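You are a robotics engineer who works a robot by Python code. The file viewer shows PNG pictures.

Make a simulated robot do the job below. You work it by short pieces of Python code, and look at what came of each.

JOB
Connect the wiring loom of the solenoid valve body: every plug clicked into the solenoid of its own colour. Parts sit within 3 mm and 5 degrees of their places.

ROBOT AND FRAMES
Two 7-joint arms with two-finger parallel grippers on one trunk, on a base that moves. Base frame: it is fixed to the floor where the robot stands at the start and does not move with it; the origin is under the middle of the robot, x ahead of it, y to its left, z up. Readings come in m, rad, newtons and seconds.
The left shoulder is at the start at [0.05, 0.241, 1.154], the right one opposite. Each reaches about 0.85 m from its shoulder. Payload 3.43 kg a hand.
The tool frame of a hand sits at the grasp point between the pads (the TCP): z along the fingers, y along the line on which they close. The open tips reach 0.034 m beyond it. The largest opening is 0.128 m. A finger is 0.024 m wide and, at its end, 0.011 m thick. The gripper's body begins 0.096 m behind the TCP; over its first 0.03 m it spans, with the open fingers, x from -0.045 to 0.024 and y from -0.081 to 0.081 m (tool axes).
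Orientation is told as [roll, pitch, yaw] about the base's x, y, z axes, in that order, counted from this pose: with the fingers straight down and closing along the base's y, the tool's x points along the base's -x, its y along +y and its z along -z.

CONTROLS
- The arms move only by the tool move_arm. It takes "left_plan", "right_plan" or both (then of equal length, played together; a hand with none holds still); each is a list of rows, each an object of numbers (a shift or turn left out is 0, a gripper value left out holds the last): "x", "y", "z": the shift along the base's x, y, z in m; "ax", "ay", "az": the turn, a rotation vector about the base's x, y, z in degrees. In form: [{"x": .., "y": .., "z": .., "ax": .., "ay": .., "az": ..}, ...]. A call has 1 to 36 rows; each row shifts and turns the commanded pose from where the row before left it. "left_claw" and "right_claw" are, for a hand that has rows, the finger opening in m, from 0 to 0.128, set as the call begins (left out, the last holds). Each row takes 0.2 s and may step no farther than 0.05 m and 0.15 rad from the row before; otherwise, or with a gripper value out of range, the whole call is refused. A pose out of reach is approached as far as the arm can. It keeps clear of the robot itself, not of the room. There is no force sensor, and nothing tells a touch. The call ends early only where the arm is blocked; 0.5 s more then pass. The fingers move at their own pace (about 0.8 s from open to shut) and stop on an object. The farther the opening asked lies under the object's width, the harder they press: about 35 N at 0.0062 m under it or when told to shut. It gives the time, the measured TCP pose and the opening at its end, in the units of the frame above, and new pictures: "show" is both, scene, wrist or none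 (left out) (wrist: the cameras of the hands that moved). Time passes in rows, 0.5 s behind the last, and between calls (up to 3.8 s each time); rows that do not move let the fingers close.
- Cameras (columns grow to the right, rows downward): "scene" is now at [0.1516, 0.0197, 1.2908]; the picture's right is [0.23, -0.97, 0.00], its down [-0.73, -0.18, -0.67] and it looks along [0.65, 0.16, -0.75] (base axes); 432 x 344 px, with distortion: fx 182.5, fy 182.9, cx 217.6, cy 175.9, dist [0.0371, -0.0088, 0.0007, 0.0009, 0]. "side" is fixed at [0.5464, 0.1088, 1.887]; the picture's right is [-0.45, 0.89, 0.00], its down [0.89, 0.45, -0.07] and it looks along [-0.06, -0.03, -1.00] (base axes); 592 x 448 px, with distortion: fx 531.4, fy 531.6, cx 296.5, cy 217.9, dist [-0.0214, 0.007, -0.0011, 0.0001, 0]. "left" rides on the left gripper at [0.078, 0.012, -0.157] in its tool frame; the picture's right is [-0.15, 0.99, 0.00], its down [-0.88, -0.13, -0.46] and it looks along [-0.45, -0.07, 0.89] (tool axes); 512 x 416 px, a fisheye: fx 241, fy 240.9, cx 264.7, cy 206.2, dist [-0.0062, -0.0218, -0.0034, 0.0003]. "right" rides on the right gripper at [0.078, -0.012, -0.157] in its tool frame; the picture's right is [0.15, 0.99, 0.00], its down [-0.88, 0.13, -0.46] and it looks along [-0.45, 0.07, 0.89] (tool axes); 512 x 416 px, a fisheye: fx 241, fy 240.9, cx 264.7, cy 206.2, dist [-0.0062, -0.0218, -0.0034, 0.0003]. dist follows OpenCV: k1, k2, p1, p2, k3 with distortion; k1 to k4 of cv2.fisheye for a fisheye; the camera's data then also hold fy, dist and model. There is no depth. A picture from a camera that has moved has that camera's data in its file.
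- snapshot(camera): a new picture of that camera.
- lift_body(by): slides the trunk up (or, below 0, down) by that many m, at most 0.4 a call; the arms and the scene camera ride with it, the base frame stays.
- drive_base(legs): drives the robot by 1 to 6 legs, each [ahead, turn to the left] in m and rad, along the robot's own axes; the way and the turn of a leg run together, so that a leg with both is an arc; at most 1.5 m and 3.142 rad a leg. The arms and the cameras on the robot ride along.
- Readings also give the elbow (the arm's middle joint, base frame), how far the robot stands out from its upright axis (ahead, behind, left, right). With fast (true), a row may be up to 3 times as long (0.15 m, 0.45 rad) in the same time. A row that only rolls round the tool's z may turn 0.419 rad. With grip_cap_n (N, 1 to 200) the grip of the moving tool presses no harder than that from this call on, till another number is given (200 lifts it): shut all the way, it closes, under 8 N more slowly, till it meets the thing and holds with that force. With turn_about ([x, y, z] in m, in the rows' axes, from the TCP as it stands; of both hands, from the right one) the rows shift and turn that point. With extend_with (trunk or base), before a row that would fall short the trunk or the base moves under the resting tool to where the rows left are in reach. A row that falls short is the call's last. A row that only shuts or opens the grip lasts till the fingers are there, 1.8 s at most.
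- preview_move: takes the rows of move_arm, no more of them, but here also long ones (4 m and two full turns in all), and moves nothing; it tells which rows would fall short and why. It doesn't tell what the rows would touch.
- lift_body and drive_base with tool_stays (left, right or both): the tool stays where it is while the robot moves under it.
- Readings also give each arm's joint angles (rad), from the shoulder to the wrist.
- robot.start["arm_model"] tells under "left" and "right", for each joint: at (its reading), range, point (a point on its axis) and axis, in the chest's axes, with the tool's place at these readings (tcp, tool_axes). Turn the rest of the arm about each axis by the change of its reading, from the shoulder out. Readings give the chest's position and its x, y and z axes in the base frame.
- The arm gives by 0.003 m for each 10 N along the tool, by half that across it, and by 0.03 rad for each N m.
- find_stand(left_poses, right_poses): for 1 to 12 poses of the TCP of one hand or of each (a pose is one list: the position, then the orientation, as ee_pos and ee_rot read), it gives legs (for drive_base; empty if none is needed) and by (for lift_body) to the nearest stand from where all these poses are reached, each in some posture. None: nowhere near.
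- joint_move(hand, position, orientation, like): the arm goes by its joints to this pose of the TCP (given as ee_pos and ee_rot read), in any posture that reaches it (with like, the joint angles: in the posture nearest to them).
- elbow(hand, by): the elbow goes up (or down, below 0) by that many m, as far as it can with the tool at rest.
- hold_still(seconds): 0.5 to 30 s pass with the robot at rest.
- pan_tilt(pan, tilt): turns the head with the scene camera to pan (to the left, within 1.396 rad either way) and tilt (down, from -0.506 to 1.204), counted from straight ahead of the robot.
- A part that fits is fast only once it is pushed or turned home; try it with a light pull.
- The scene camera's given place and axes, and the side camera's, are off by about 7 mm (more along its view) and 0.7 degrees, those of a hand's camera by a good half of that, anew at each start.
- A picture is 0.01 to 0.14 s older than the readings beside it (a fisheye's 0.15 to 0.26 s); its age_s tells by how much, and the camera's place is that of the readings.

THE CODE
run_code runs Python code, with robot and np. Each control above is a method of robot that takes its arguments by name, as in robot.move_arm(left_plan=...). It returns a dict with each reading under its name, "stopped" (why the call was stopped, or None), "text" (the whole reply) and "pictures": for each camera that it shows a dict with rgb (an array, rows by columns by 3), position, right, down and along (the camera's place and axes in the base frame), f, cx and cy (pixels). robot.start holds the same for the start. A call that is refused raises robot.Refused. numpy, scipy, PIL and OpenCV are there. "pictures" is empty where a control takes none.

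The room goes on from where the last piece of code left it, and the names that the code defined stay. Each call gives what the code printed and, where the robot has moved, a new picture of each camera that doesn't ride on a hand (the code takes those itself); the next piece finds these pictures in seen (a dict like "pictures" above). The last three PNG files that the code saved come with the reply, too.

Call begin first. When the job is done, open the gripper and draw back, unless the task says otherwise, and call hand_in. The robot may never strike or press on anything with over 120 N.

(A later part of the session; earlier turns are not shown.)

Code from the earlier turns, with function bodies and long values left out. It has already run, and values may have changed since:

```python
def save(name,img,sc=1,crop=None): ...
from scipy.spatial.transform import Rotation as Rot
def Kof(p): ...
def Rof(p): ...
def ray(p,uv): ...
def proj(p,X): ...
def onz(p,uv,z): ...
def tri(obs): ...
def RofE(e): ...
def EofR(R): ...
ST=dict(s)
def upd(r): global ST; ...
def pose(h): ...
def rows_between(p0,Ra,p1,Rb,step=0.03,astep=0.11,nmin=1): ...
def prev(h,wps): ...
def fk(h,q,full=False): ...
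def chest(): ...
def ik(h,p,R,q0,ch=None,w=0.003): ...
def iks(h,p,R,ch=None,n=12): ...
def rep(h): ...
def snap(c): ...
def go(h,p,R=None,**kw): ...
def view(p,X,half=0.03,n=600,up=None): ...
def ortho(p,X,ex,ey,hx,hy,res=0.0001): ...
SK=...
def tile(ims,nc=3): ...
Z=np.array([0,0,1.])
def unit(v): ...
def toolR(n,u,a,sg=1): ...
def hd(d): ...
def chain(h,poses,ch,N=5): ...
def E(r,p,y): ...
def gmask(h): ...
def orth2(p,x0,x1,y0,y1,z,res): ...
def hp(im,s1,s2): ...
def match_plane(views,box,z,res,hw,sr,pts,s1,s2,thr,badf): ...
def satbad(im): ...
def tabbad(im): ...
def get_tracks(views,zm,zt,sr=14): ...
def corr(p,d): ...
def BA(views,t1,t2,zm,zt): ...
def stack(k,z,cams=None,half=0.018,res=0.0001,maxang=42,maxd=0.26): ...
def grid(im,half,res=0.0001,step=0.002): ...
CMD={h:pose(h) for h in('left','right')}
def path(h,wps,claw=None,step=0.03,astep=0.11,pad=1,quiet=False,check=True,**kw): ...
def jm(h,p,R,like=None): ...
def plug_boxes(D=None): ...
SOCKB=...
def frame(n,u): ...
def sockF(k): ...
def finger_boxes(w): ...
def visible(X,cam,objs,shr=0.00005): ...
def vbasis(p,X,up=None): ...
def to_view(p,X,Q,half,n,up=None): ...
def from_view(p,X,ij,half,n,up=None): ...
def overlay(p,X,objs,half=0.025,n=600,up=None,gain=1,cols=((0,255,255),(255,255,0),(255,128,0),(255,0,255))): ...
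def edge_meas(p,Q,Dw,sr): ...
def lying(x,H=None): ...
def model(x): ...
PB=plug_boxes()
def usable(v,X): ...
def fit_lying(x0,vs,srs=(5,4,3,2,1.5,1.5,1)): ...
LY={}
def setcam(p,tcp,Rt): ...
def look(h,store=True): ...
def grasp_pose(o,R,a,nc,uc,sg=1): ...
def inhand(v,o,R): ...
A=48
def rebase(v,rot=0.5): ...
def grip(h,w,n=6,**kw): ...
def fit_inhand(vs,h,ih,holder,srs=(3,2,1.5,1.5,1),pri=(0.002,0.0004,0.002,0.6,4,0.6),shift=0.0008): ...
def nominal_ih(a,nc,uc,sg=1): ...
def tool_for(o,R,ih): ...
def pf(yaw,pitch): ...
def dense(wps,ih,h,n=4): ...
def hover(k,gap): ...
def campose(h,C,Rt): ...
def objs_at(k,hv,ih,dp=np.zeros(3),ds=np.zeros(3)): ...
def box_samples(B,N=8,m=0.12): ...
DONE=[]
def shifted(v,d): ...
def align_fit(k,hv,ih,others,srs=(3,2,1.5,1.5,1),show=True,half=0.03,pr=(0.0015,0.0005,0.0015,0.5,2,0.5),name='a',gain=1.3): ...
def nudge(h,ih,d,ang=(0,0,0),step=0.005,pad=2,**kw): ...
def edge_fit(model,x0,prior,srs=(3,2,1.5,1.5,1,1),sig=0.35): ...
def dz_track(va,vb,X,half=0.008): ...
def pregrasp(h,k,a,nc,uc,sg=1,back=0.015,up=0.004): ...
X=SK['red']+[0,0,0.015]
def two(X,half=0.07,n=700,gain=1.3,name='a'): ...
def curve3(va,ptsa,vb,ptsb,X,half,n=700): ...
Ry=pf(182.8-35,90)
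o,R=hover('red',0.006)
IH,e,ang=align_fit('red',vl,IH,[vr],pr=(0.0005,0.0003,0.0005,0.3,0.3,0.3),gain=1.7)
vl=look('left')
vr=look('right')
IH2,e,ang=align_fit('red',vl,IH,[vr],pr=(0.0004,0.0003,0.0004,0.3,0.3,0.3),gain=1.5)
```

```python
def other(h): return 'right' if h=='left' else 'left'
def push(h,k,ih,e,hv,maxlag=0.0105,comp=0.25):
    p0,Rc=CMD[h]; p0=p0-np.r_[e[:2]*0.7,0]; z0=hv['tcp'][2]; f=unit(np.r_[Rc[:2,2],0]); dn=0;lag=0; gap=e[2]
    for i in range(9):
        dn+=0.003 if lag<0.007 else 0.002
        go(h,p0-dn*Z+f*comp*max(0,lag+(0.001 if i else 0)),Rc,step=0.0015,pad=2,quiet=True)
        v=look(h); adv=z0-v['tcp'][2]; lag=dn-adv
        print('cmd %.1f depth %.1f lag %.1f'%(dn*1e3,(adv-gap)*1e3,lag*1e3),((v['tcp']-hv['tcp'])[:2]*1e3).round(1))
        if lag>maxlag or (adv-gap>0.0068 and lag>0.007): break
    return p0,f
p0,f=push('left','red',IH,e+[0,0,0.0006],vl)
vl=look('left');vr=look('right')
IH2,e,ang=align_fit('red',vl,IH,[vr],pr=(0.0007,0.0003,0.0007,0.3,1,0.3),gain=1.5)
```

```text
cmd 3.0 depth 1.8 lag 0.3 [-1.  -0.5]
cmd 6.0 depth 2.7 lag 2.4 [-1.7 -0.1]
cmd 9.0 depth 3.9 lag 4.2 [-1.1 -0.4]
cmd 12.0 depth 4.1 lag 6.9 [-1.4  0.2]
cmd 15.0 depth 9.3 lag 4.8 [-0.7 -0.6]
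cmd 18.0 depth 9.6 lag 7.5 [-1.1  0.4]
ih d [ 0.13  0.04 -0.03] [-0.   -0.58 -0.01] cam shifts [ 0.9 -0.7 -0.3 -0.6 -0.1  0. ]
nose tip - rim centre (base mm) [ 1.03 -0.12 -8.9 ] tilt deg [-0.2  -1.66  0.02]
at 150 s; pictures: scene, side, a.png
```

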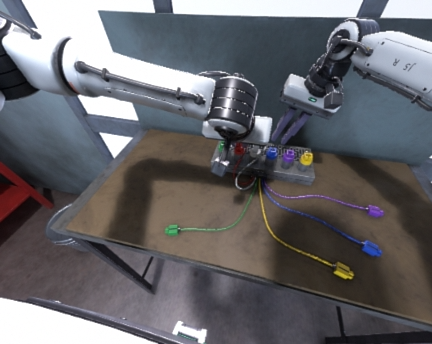

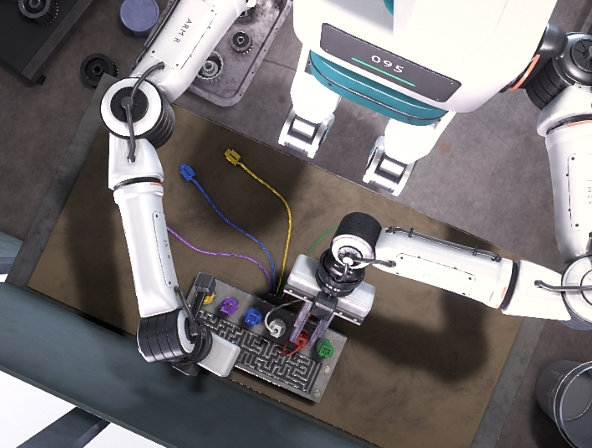

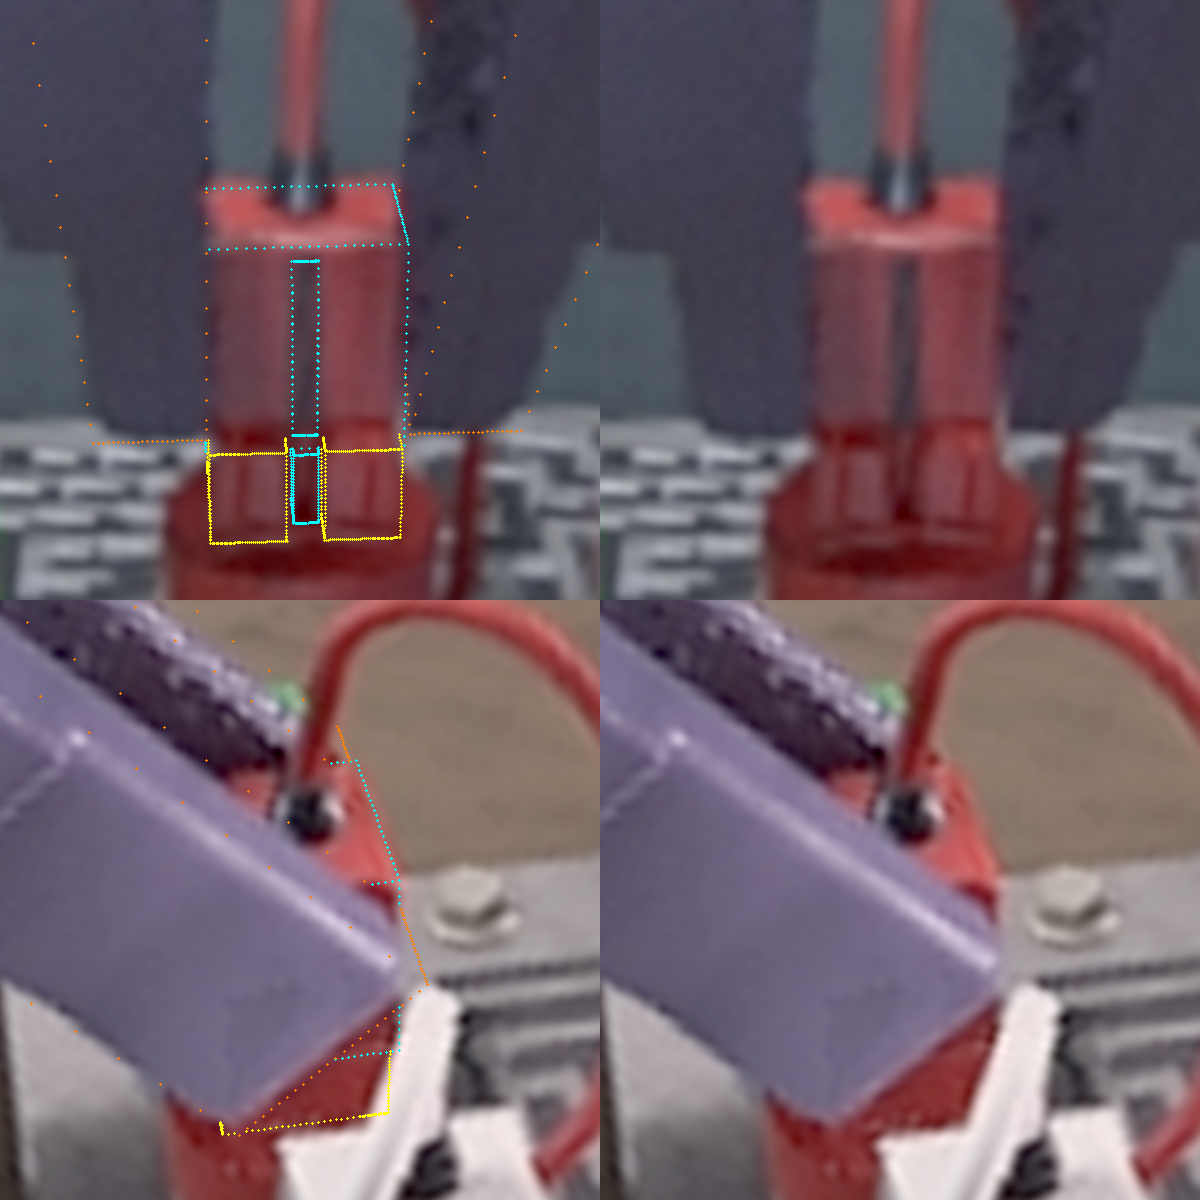

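```python
def pull_test(h,p0,f):
    Rc=CMD[h][1]; v=look(h); zs=v['tcp'][2]; pn=np.r_[p0[:2],zs]
    out=[]
    for d in(0,0.004,0):
        go(h,pn+d*Z-f*0.25*d,Rc,step=0.002,pad=2,quiet=True); v=look(h); out.append(v)
        print('pull cmd %.1f moved %.1f'%(d*1e3,(v['tcp'][2]-zs)*1e3),((v['tcp']-pn)[:2]*1e3).round(1))
    return out
def release(h,k,w=0.032,back=0.05):
    grip(h,w,n=5); Rc=CMD[h][1]
    go(h,CMD[h][0]-back*Rc[:,2],None,step=0.0125)
    if k not in DONE: DONE.append(k)
def seated(k,vs,name='a'):
    X=SK[k]+0.008*Z
    save(name,tile([overlay(v,X,ob,0.03,550,up=Z,gain=1.4) for v in vs for ob in([(PB,*hover(k,-0.0079)),(SOCKB,*sockF(k))],[])],2))
pv=pull_test('left',p0,f)
release('left','red')
vl=look('left');vr=look('right'); seated('red',[vl,vr])
```

```text
pull cmd 0.0 moved -0.0 [1.4 0.6]
pull cmd 4.0 moved 0.7 [1.4 0.4]
pull cmd 0.0 moved 0.0 [1.3 0.4]
left width 0.0317
left [0.6195, 0.1829, 1.0218] [-0.001, -0.729, 0.049] w 0.0317 q [1.887, 0.449, -1.747, 2.025, 1.075, -1.435, 1.651] t 156.5
  err mm [ 0.  -0.2 -0.9] deg [-0.21 -0.34 -0.08]
at 157 s; pictures: scene, side, a.png
```

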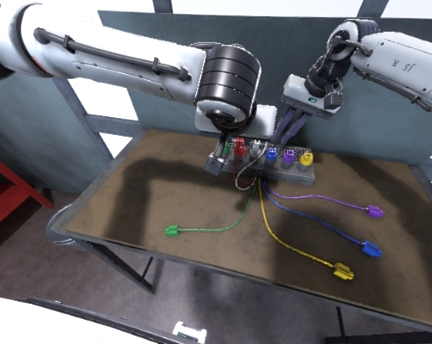

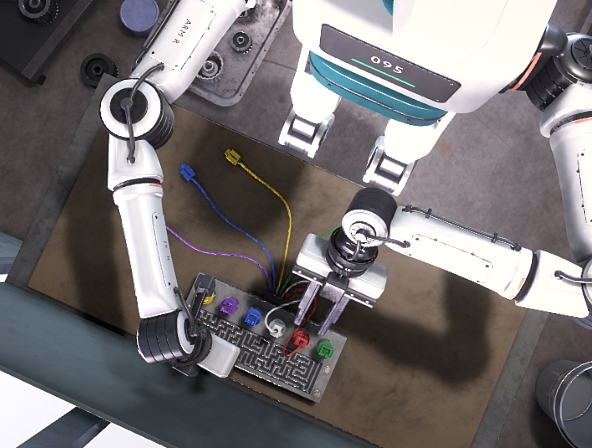

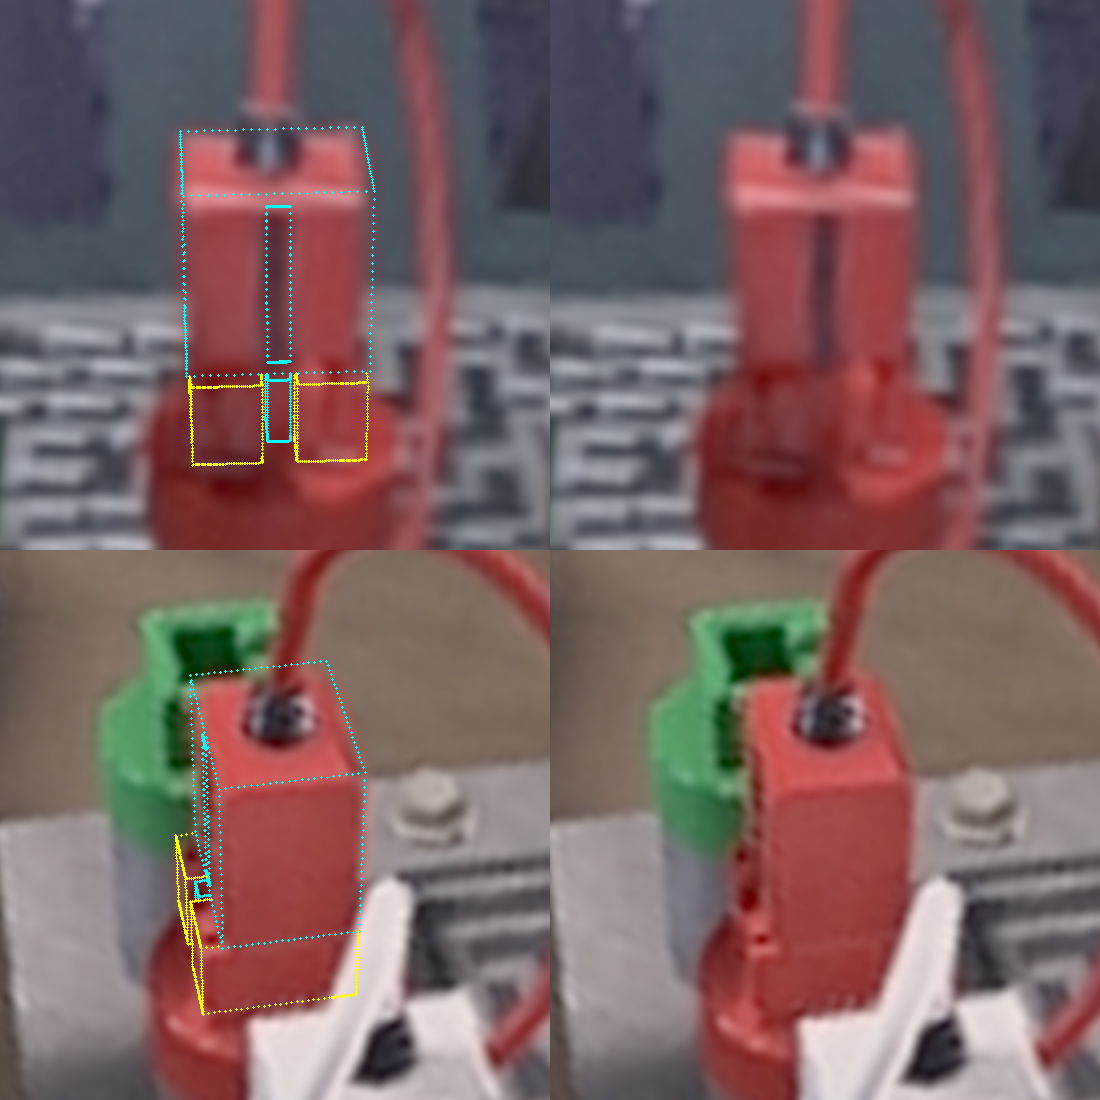

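```python
path('left',[(CMD['left'][0]+[-0.02,0.02,0.05],None),([0.56,0.30,1.10],E(0,-35,-20))])
path('right',[(CMD['right'][0]+[0,0,0.06],None),([0.70,-0.04,1.06],E(5,-8,0)),([0.58,-0.15,1.06],E(0,-8,0))])
AB=132
def nose_grasp(o,R,sg): return grasp_pose(o,R,0,0.024,-0.0052,sg)
def body_grasp(o,R): return grasp_pose(o,R,AB,0.0012,-0.002,-1)
ch=chest()
for k,hA,hB,Ho,HR in(('blue','right','left',np.array([0.52,0.0,1.01]),pf(-90,75)),('green','left','right',np.array([0.52,0.22,1.01]),pf(95,75))):
    o,R=lying(LY[k])
    for sg in(1,-1): print(k,'A',sg,chain(hA,[nose_grasp(o,R,sg),nose_grasp(Ho,HR,sg)],ch)[:3])
    print(k,'B',chain(hB,[body_grasp(Ho,HR),body_grasp(*hover(k,0.02))],ch)[:3])
```

```text
left [0.5602, 0.2995, 1.0977] [-0.006, -0.614, -0.344] w 0.0317 q [2.002, 1.047, -1.539, 2.194, 1.55, -1.332, 0.815] t 158.3
  err mm [ 0.2 -0.5 -2.3] deg [-0.33 -0.07  0.09]
right [0.5821, -0.151, 1.0591] [0.001, -0.141, 0.005] w 0.0202 q [1.906, 0.962, -1.548, 1.829, -1.419, 1.719, -2.225] t 161.7
  err mm [ 2.1 -1.  -0.9] deg [ 0.06 -0.08  0.29]
blue A 1 [(np.float64(0.09), array([-0.73,  2.28,  0.45,  2.15, -1.31,  0.98,  2.91]), array([-0.89,  2.16,  0.32,  1.92,  0.44,  0.9 ,  0.85])), (np.float64(0.03), array([ 1.56,  1.18, -1.63,  2.15, -1.61,  1.52,  2.97]), array([ 0.91,  1.27, -1.12,  1.92, -0.48,  0.91,  1.63]))]
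blue A -1 [(np.float64(0.36), array([ 1.58,  1.18, -1.65,  2.15, -1.61,  1.51, -0.17]), array([ 0.61,  1.2 , -0.75,  1.92, -0.64,  0.98, -1.38]))]
blue B [(np.float64(0.24), array([ 1.93,  0.53, -1.99,  1.9 , -0.55,  0.4 ,  2.2 ]), array([ 1.81,  0.14, -1.72,  1.68,  1.06, -1.43,  1.63])), (np.float64(0.15), array([ 2.26,  0.3 , -2.42,  1.9 , -2.47, -0.43, -1.96]), array([ 1.92,  0.12, -1.83,  1.68, -2.  ,  1.33, -1.46]))]
green A 1 []
green A -1 [(np.float64(0.12), array([ 1.65,  0.99, -1.75,  2.39, -1.62,  1.47,  0.13]), array([ 0.65,  1.16, -0.78,  1.9 , -0.67,  0.96, -1.35]))]
green B [(np.float64(0.25), array([ 1.86,  0.57, -1.92,  1.88, -0.64,  0.47,  2.24]), array([ 1.77, -0.11, -1.68,  1.42,  1.05, -1.45,  1.58])), (np.float64(0.12), array([ 2.26,  0.31, -2.44,  1.87, -2.51, -0.47, -1.94]), array([ 1.87, -0.12, -1.79,  1.42, -1.98,  1.36, -1.51]))]
at 162 s; pictures: scene, side
```

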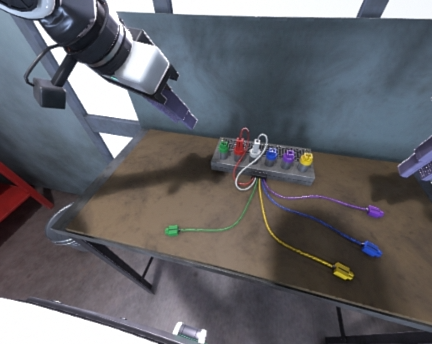

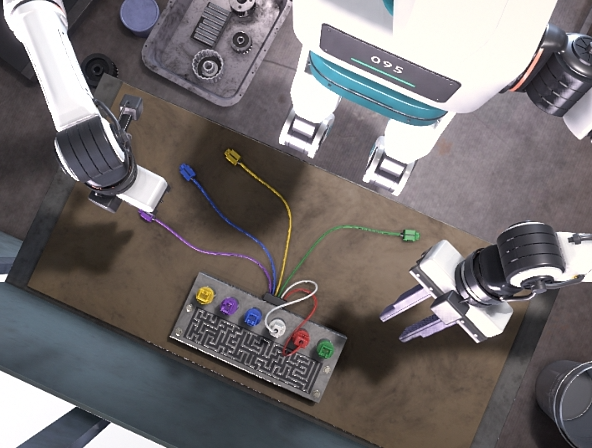

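```python
o,R=lying(LY['blue']); gp,gR=nose_grasp(o,R,-1)
path('right',[([0.53,-0.17,1.0],E(0,0,-60)),(gp+[0,0,0.04],gR)],claw=0.036)
v=pregrasp('right','blue',0,0.024,-0.0052,sg=-1,back=0.018,up=0)
```

```text
right [0.494, -0.1717, 0.9411] [-0.001, 0.002, -1.963] w 0.0361 q [1.829, 1.173, -1.78, 2.14, -1.47, 1.541, -0.185] t 165.9
  err mm [ 1.2 -0.9  3. ] deg [ 0.13  0.01 -0.05]
right [0.4947, -0.1699, 0.9172] [0.0, 0.002, -1.959] w 0.0361 q [1.778, 1.173, -1.801, 2.143, -1.522, 1.494, -0.182] t 166.9
  err mm [1.9 0.9 1.1] deg [ 0.11 -0.04  0.18]
[   0.5027   -0.1476 -112.899 ] tcp-cmd [1.69   0.1244 0.5527] tip centre in plug frame mm [24.3232  1.3823 13.3529]
at 167 s; pictures: scene, side, a.png
```

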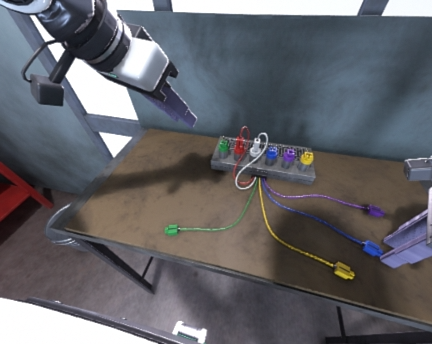

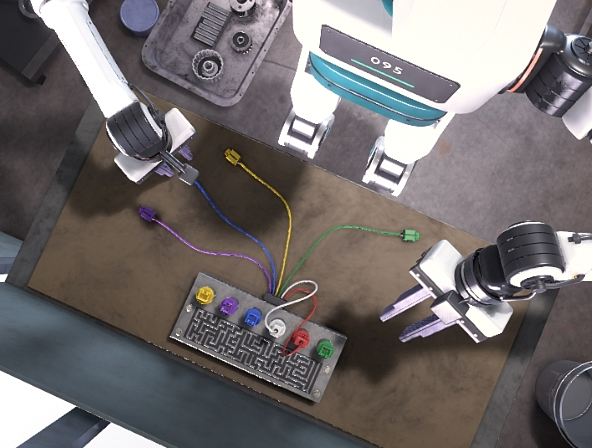

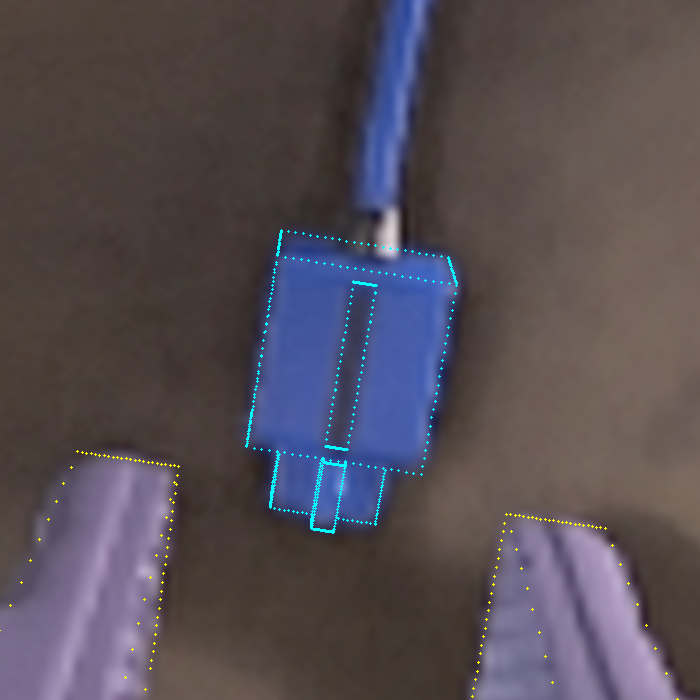

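```python
CMD['right']=(CMD['right'][0]+[0.0014,-0.0003,0.001],CMD['right'][1])
v=pregrasp('right','blue',0,0.0238,-0.0056,sg=-1,back=0,up=0)
```

```text
right [0.4944, -0.1697, 0.8986] [0.0, 0.001, -1.968] w 0.0361 q [1.735, 1.168, -1.82, 2.143, -1.569, 1.452, -0.166] t 167.7
  err mm [ 1.  -0.2  0.9] deg [ 0.05 -0.02  0.14]
[   0.5024   -0.1483 -113.3094] tcp-cmd [ 0.616  -1.1516  0.378 ] tip centre in plug frame mm [23.7599  1.1332 -5.2219]
at 168 s; pictures: scene, side, a.png
```

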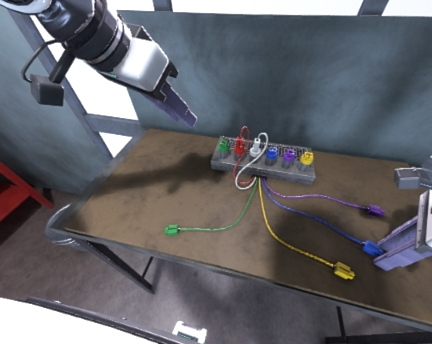

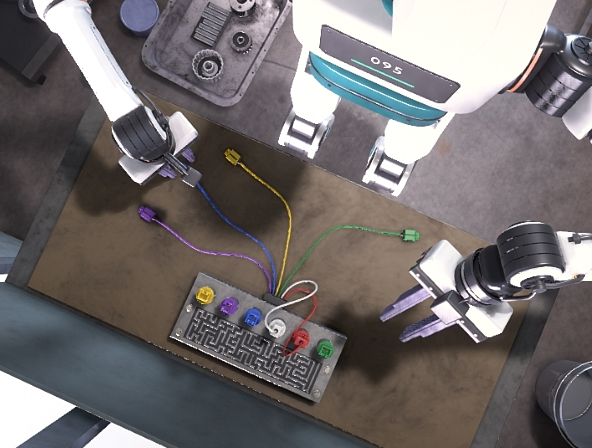

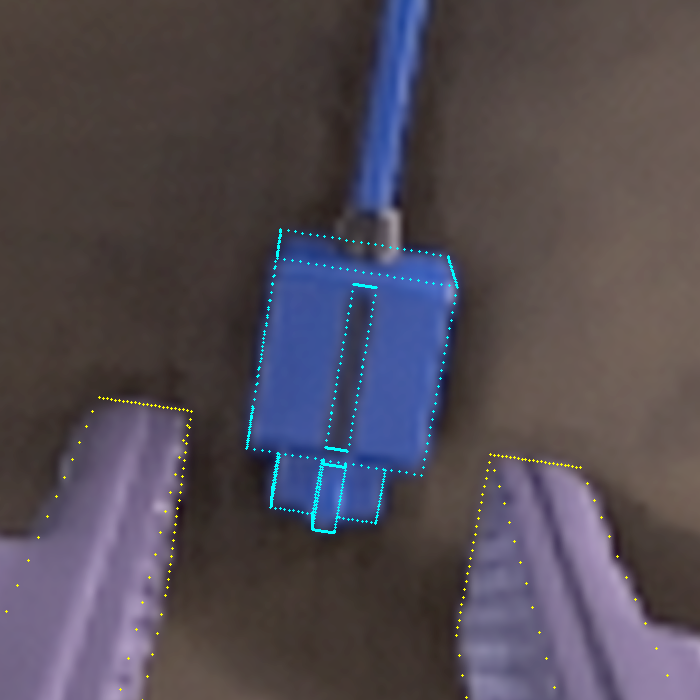

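```python
o,R=lying(LY['blue'])
go('right',CMD['right'][0]-0.0009*R[:,1]-0.0003*Z,None,pad=2,quiet=True)
grip('right',0.0,n=7)
v=look('right'); IHA,ims=fit_inhand([v],'right',nominal_ih(0,0.0238,-0.0054,-1),[v],pri=(0.001,0.0007,0.0007,0.5,1,1))
go('right',CMD['right'][0]-0.004*R[:,0]+0.02*Z,None,step=0.01,pad=2)
v=look('right'); IHA2,ims2=fit_inhand([v],'right',IHA,[v],pri=(0.001,0.0005,0.001,0.5,3,1))
save('a',np.hstack(ims+ims2))
```

```text
right width 0.0108
d mm [ 0.38 -0.41  0.22] deg [-0.01 -0.58 -0.07] sd [0.21 0.07 0.59] [0.4  0.81 0.41] shift [0. 0. 0.]
right [0.495, -0.1649, 0.9171] [-0.001, 0.001, -1.968] w 0.0108 q [1.768, 1.154, -1.785, 2.143, -1.522, 1.497, -0.155] t 171.7
  err mm [ 0.8  0.6 -0.3] deg [0.08 0.03 0.14]
d mm [-0.04  0.05  0.51] deg [ 0.03 -2.04 -0.37] sd [0.23 0.08 0.75] [0.4  1.08 0.44] shift [0. 0. 0.]
at 172 s; pictures: scene, side, a.png
```

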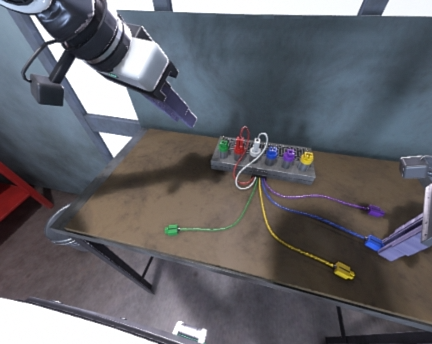

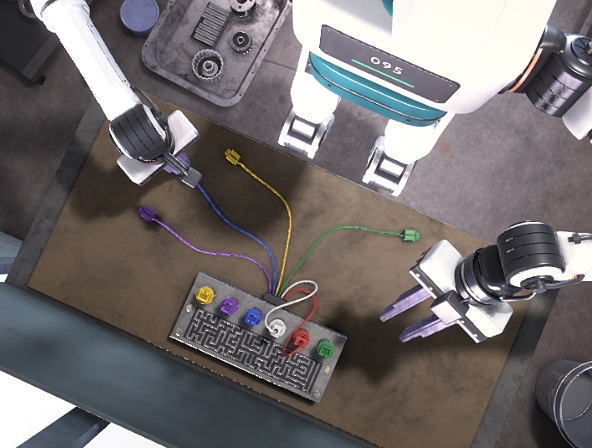

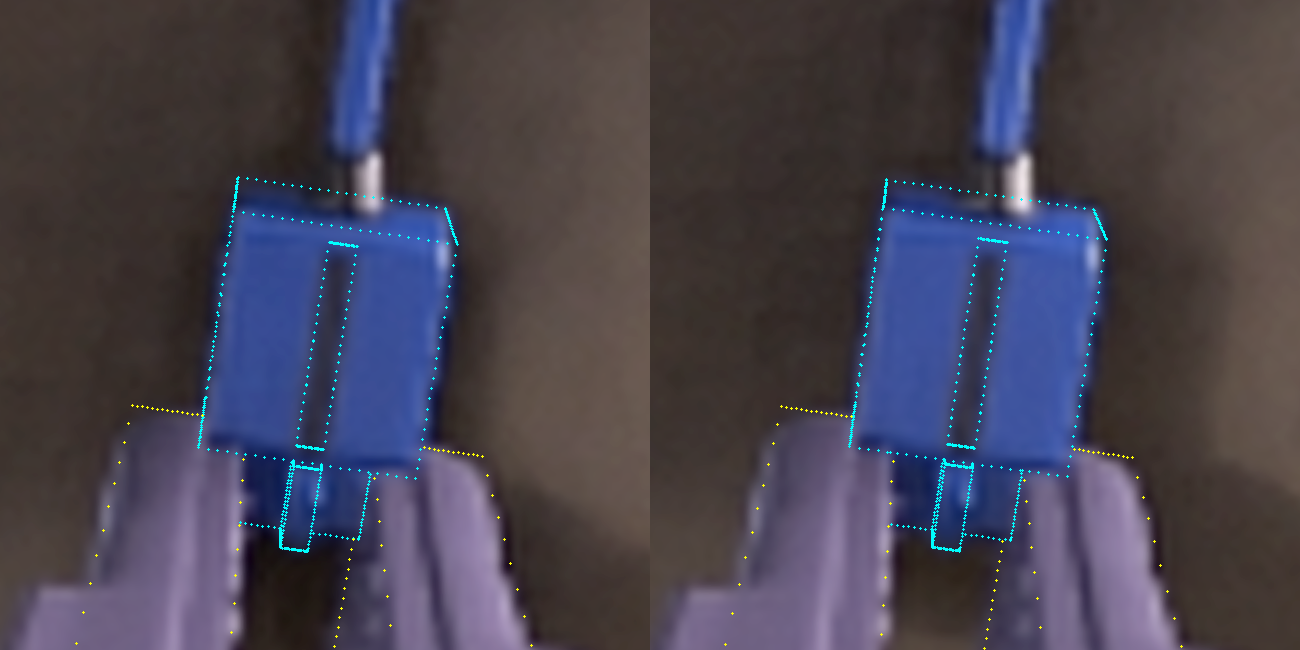

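```python
IHA=nominal_ih(0,0.0236,-0.0052,-1)
Ho=np.array([0.53,-0.01,1.01]); HR=pf(-95,75)
path('right',dense([([0.515,-0.09,0.96],pf(-106,35)),(Ho,HR)],IHA,'right'),step=0.02,astep=0.09,pad=2)
vr=look('right'); save('a',vr,2)
bp,bR=body_grasp(Ho,HR); print(bp,bR[:,2])
print(prev('left',[(bp-0.09*bR[:,2]+[0,0,0.03],bR),(bp,bR),body_grasp(*hover('blue',0.03))]))
```

```text
right [0.5266, -0.0434, 0.9967] [0.045, 1.31, -1.622] w 0.0108 q [1.333, 1.351, -1.632, 1.955, -0.281, 0.782, -1.677] t 176.2
  err mm [-0.4  0.4  2. ] deg [ 0.01 -0.67 -0.42]
[0.5326 0.02   1.0268] [-0.0731 -0.8355 -0.5446]
every row is in reach
at 176 s; pictures: scene, side, a.png
```

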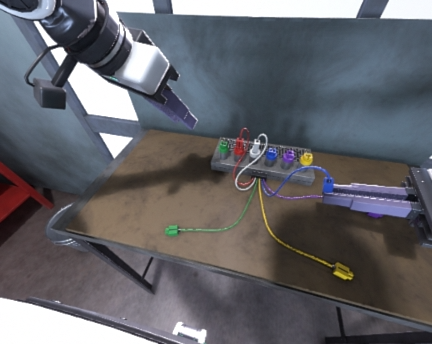

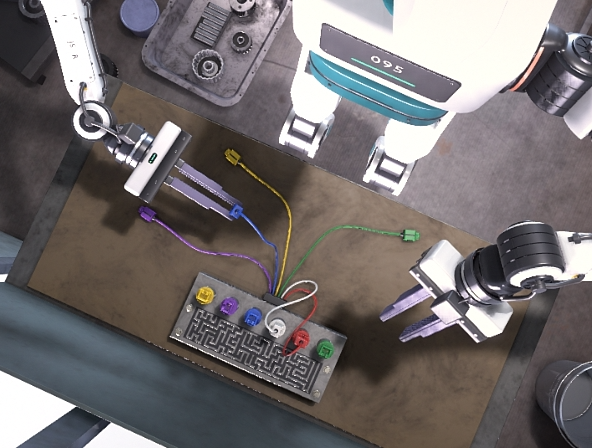

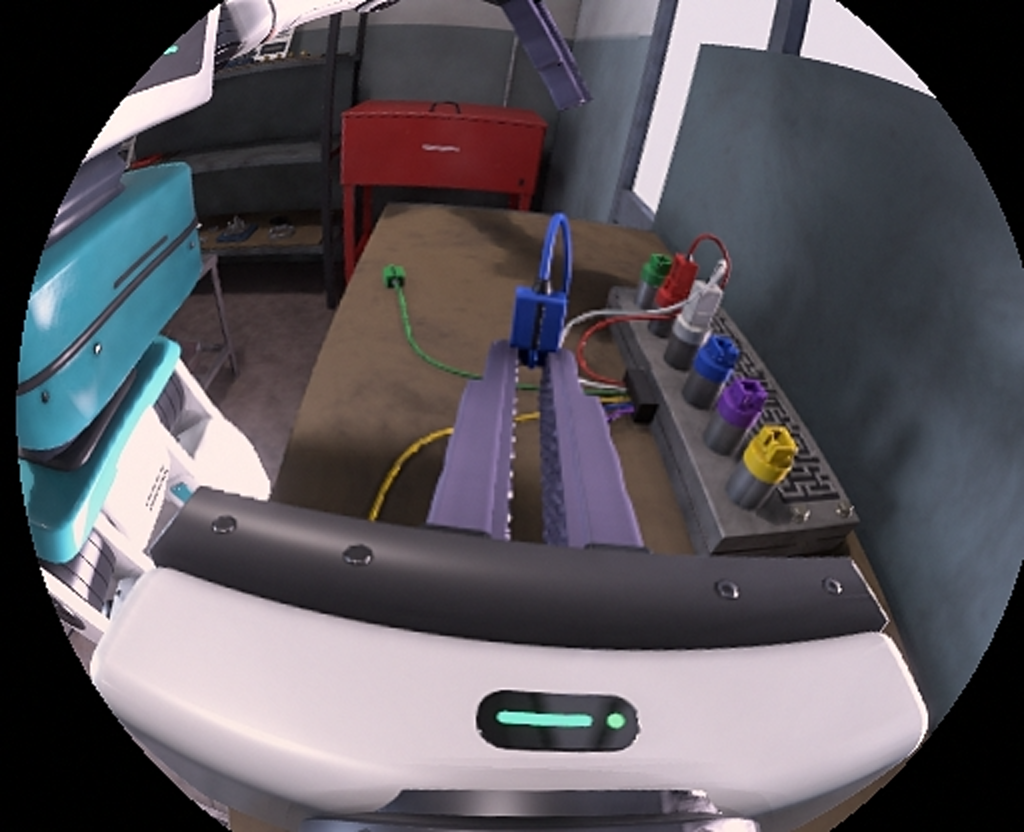

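```python
path('left',[(bp-0.10*bR[:,2]+[0,0.03,0.04],bR),(bp-0.06*bR[:,2],bR)],claw=0.05,pad=2)
vl=look('left');vr=look('right')
IHA2,ims=fit_inhand([vr,vl],'right',IHA,[vr,vr],pri=(0.001,0.0005,0.001,0.5,3,1),srs=(4,3,2,1.5,1.5,1),shift=0.0012)
save('a',np.hstack(ims)); save('b',vl,2)
```

```text
left [0.5389, 0.0687, 1.0594] [-0.007, -0.991, -1.65] w 0.05 q [1.511, 0.639, -1.396, 1.785, 2.155, -0.895, -0.728] t 180.1
  err mm [ 1.9 -1.5 -0.1] deg [0.24 0.2  0.13]
d mm [ 0.66 -0.41  0.5 ] deg [-0.19 -4.73  0.27] sd [0.22 0.09 0.69] [0.44 0.84 0.39] shift [-0.  -0.  -0.  -0.2 -0.5  0. ]
at 180 s; pictures: scene, side, a.png, b.png
```

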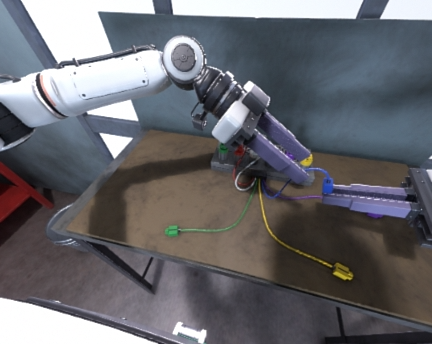

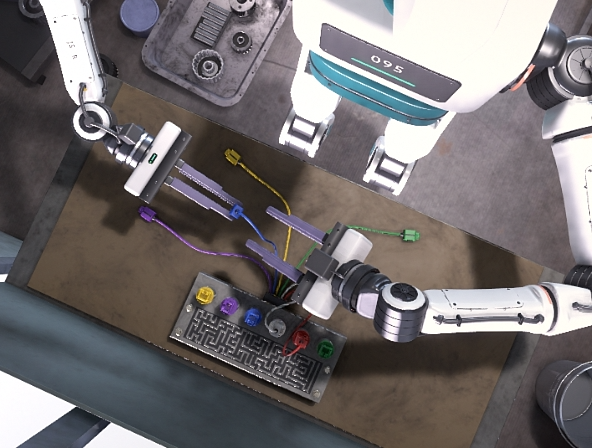

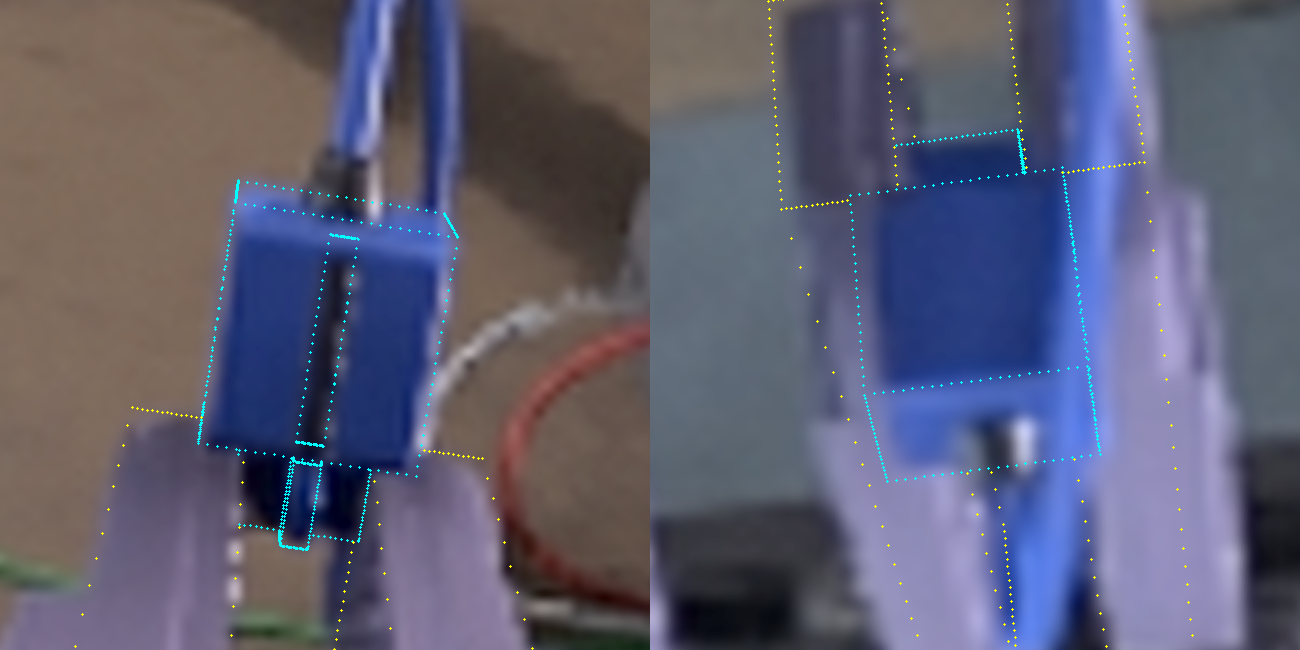

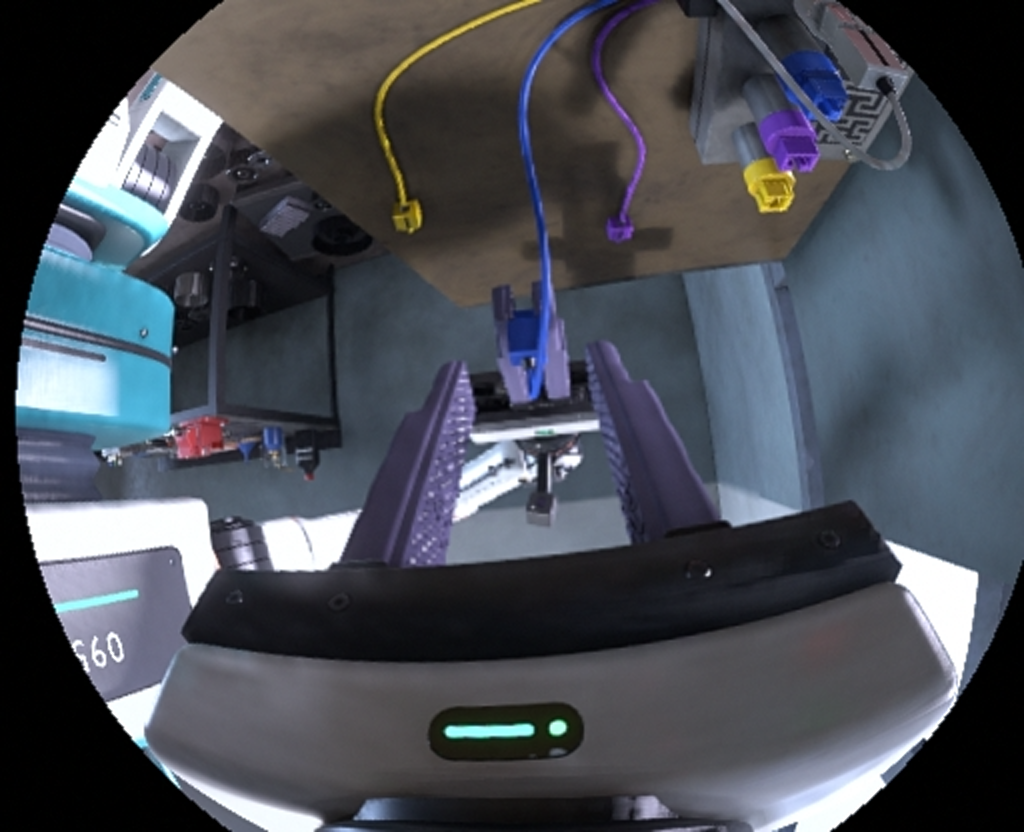

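```python
IHA=(IHA[0]+[0.0005,-0.0003,0.0003],IHA[1])
po,pR=vr['tcp']+vr['Rt']@IHA[0],vr['Rt']@IHA[1]
po=po+0.0015*vl['Rt'][:,1]
bp,bR=body_grasp(po,pR)
rebase(vl,0)
go('left',bp-0.012*bR[:,2],bR,step=0.01,pad=2)
vl=look('left');vr=look('right')
def hand_objs(vA,ih,vB,d=np.zeros(3)):
    return [(PB,vA['tcp']+vA['Rt']@ih[0]+d,vA['Rt']@ih[1]),(finger_boxes(0.0122),vA['tcp']+d,vA['Rt']),(finger_boxes(vB['w']),vB['tcp'],vB['Rt'])]
ob=hand_objs(vr,IHA,vl)
save('a',tile([overlay(v,po,o_,0.04,650,gain=1.3) for v in(vl,vr) for o_ in(ob,[])],2))
```

```text
left [0.533, 0.0322, 1.0342] [0.007, -0.996, -1.667] w 0.05 q [1.475, 0.545, -1.435, 1.766, 2.073, -0.819, -0.695] t 181.6
  err mm [-1.5  1.5 -0.6] deg [-0.15  0.33  0.11]
at 182 s; pictures: scene, side, a.png
```

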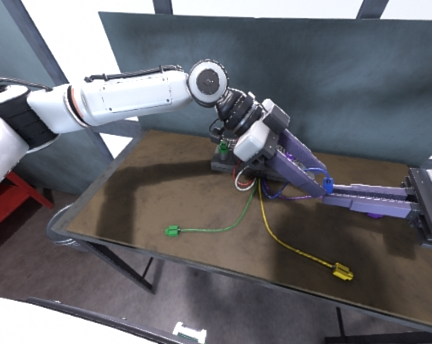

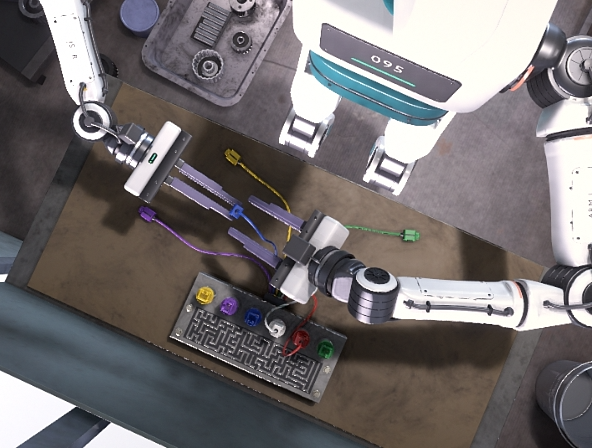

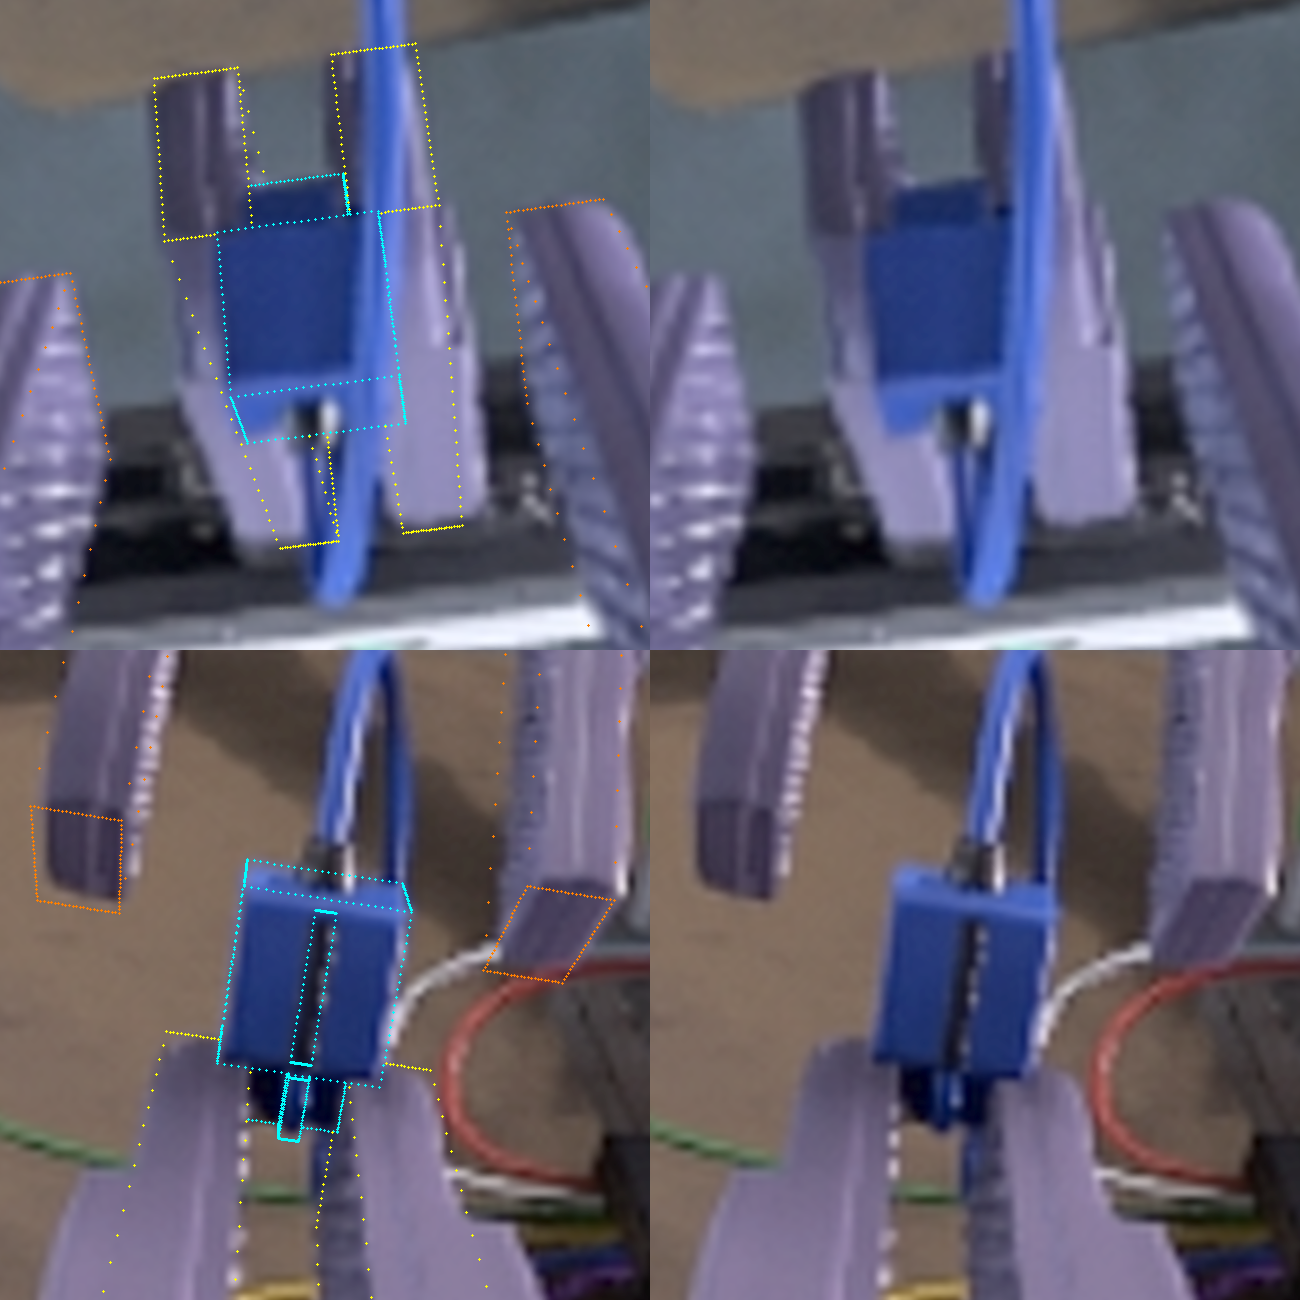

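```python
po,pR=vr['tcp']+vr['Rt']@IHA[0],vr['Rt']@IHA[1]
print('tip in plug frame',pR.T@(vl['tcp']+0.034*vl['Rt'][:,2]-po)*1e3,'w axis',pR[:,1], 'rot err',np.degrees(Rot.from_matrix(vl['Rt']@body_grasp(po,pR)[1].T).as_rotvec()))
po=po-0.0007*vl['Rt'][:,1]
bp,bR=body_grasp(po,pR); rebase(vl,0.5)
go('left',bp,bR,step=0.006,pad=2,claw=0.034)
vl=look('left');vr=look('right')
po,pR=vr['tcp']+vr['Rt']@IHA[0],vr['Rt']@IHA[1]
print('tip in plug frame',pR.T@(vl['tcp']+0.034*vl['Rt'][:,2]-po)*1e3)
ob=hand_objs(vr,IHA,vl)
save('a',tile([overlay(v,po,o_,0.035,650,gain=1.3) for v in(vl,vr) for o_ in(ob,[])],2))
```

```text
tip in plug frame [ -6.3578  -0.6355 -10.8515] w axis [ 0.9956 -0.0932  0.0102] rot err [-0.0678  0.4327  0.1226]
left [0.532, 0.0225, 1.0284] [0.021, -0.992, -1.682] w 0.0336 q [1.475, 0.52, -1.447, 1.766, 2.047, -0.798, -0.675] t 182.5
  err mm [ 0.6  1.6 -0. ] deg [ 0.07 -0.08 -0.02]
tip in plug frame [ 0.3358 -0.2336 -2.8867]
at 183 s; pictures: scene, side, a.png
```

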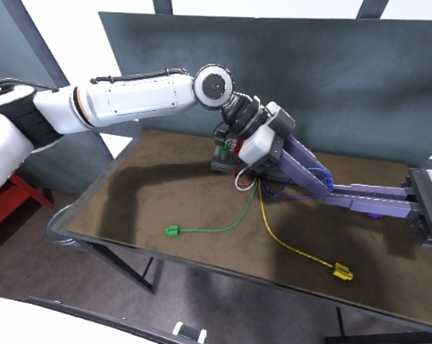

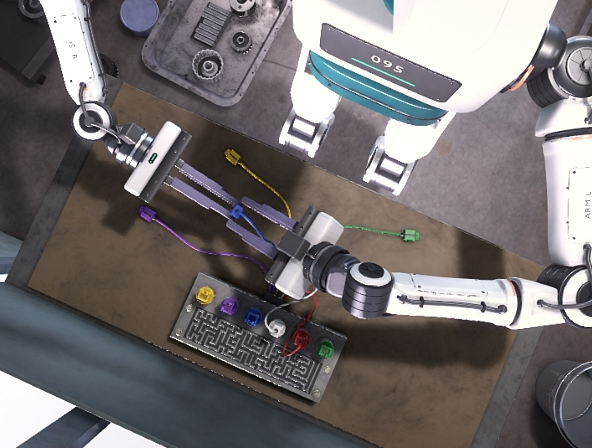

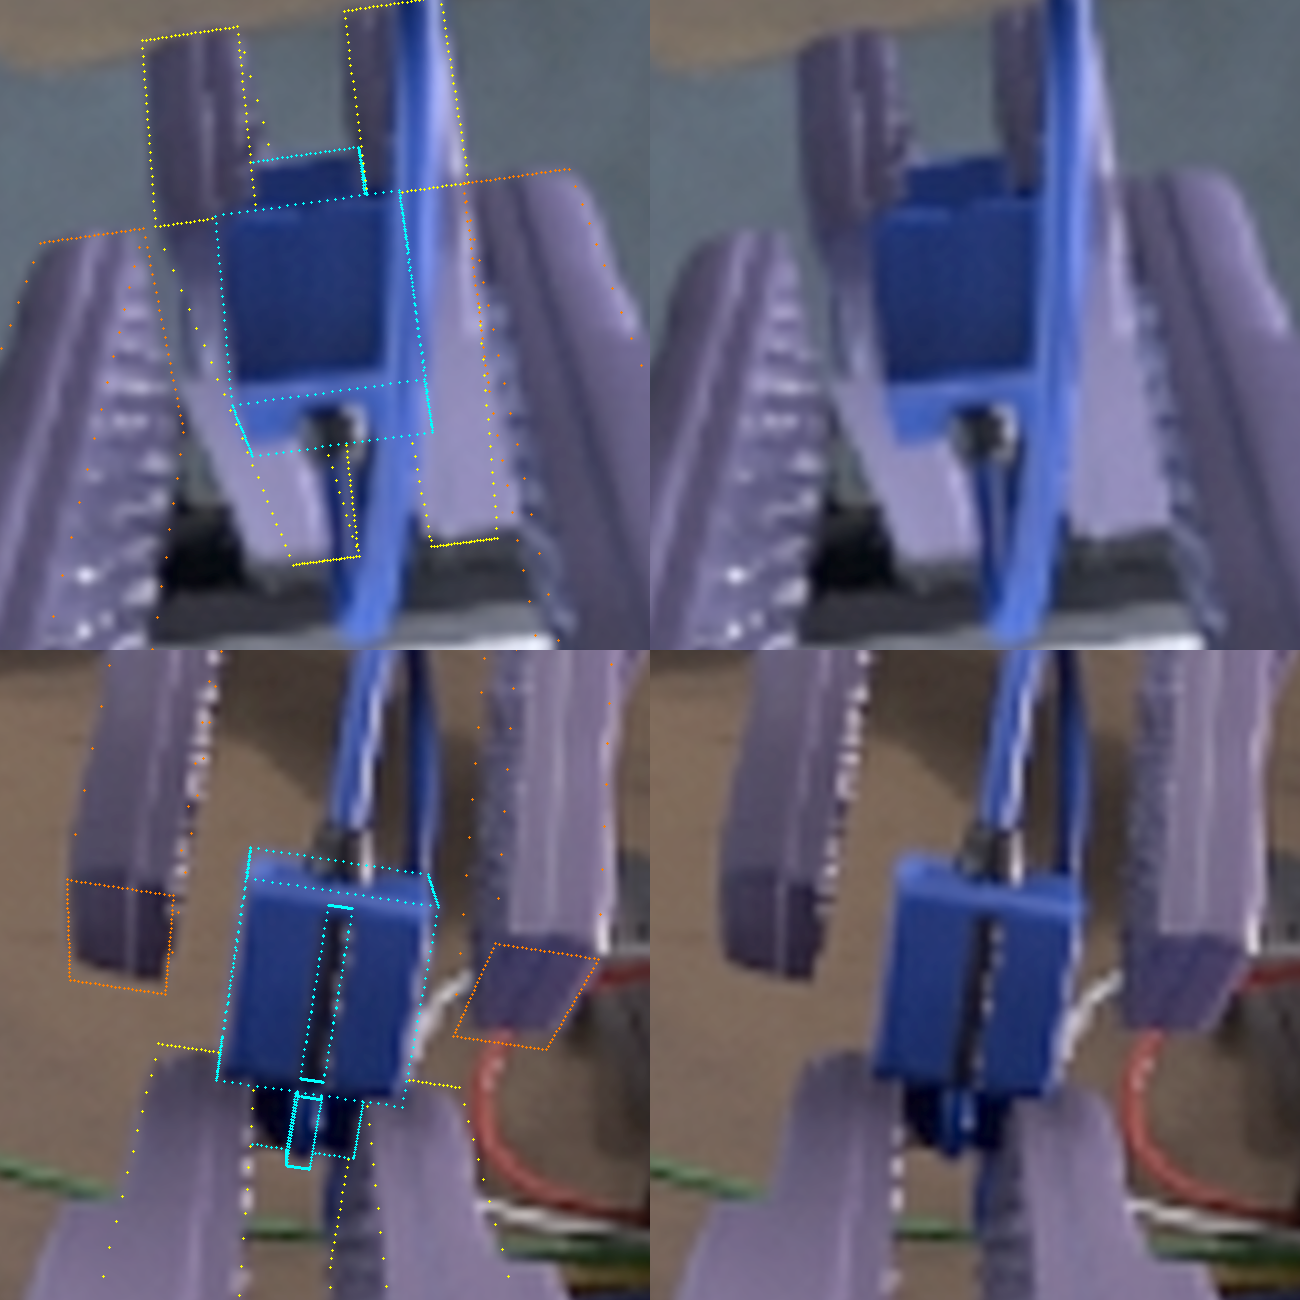

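```python
go('left',CMD['left'][0]+0.0015*bR[:,2],None,pad=2,quiet=True)
grip('left',0.0,n=7)
vl=look('left');vr=look('right'); ims=[overlay(v,po,[],0.035,550,gain=1.3) for v in(vl,vr)]
po,pR=vr['tcp']+vr['Rt']@IHA[0],vr['Rt']@IHA[1]
IH=inhand(vl,po,pR); print(IH,nominal_ih(AB,0.0012,-0.002,-1))
assert 0.016<ST['left_width']<0.0195
grip('right',0.04,n=5)
Rr=CMD['right'][1]
go('right',CMD['right'][0]-0.04*Rr[:,2]-0.005*Z,None,step=0.012,pad=1)
vl=look('left');vr=look('right'); ims+=[overlay(v,po,[],0.035,550,gain=1.3) for v in(vl,vr)]
save('a',tile(ims,2))
```

```text
left width 0.0179
(array([-0.0016,  0.0005,  0.0341]), array([[ 0.6678,  0.0005, -0.7444],
       [-0.0016,  1.    , -0.0008],
       [ 0.7444,  0.0018,  0.6678]])) (array([-0.0023,  0.    ,  0.0344]), array([[ 0.6691, -0.    , -0.7431],
       [ 0.    ,  1.    , -0.    ],
       [ 0.7431,  0.    ,  0.6691]]))
right width 0.0396
right [0.5237, -0.0823, 1.0024] [0.042, 1.308, -1.618] w 0.0396 q [1.368, 1.417, -1.655, 1.895, -0.257, 0.911, -1.71] t 188.2
  err mm [ 0.  -0.   2.4] deg [-0.1  -0.62 -0.03]
at 188 s; pictures: scene, side, a.png
```

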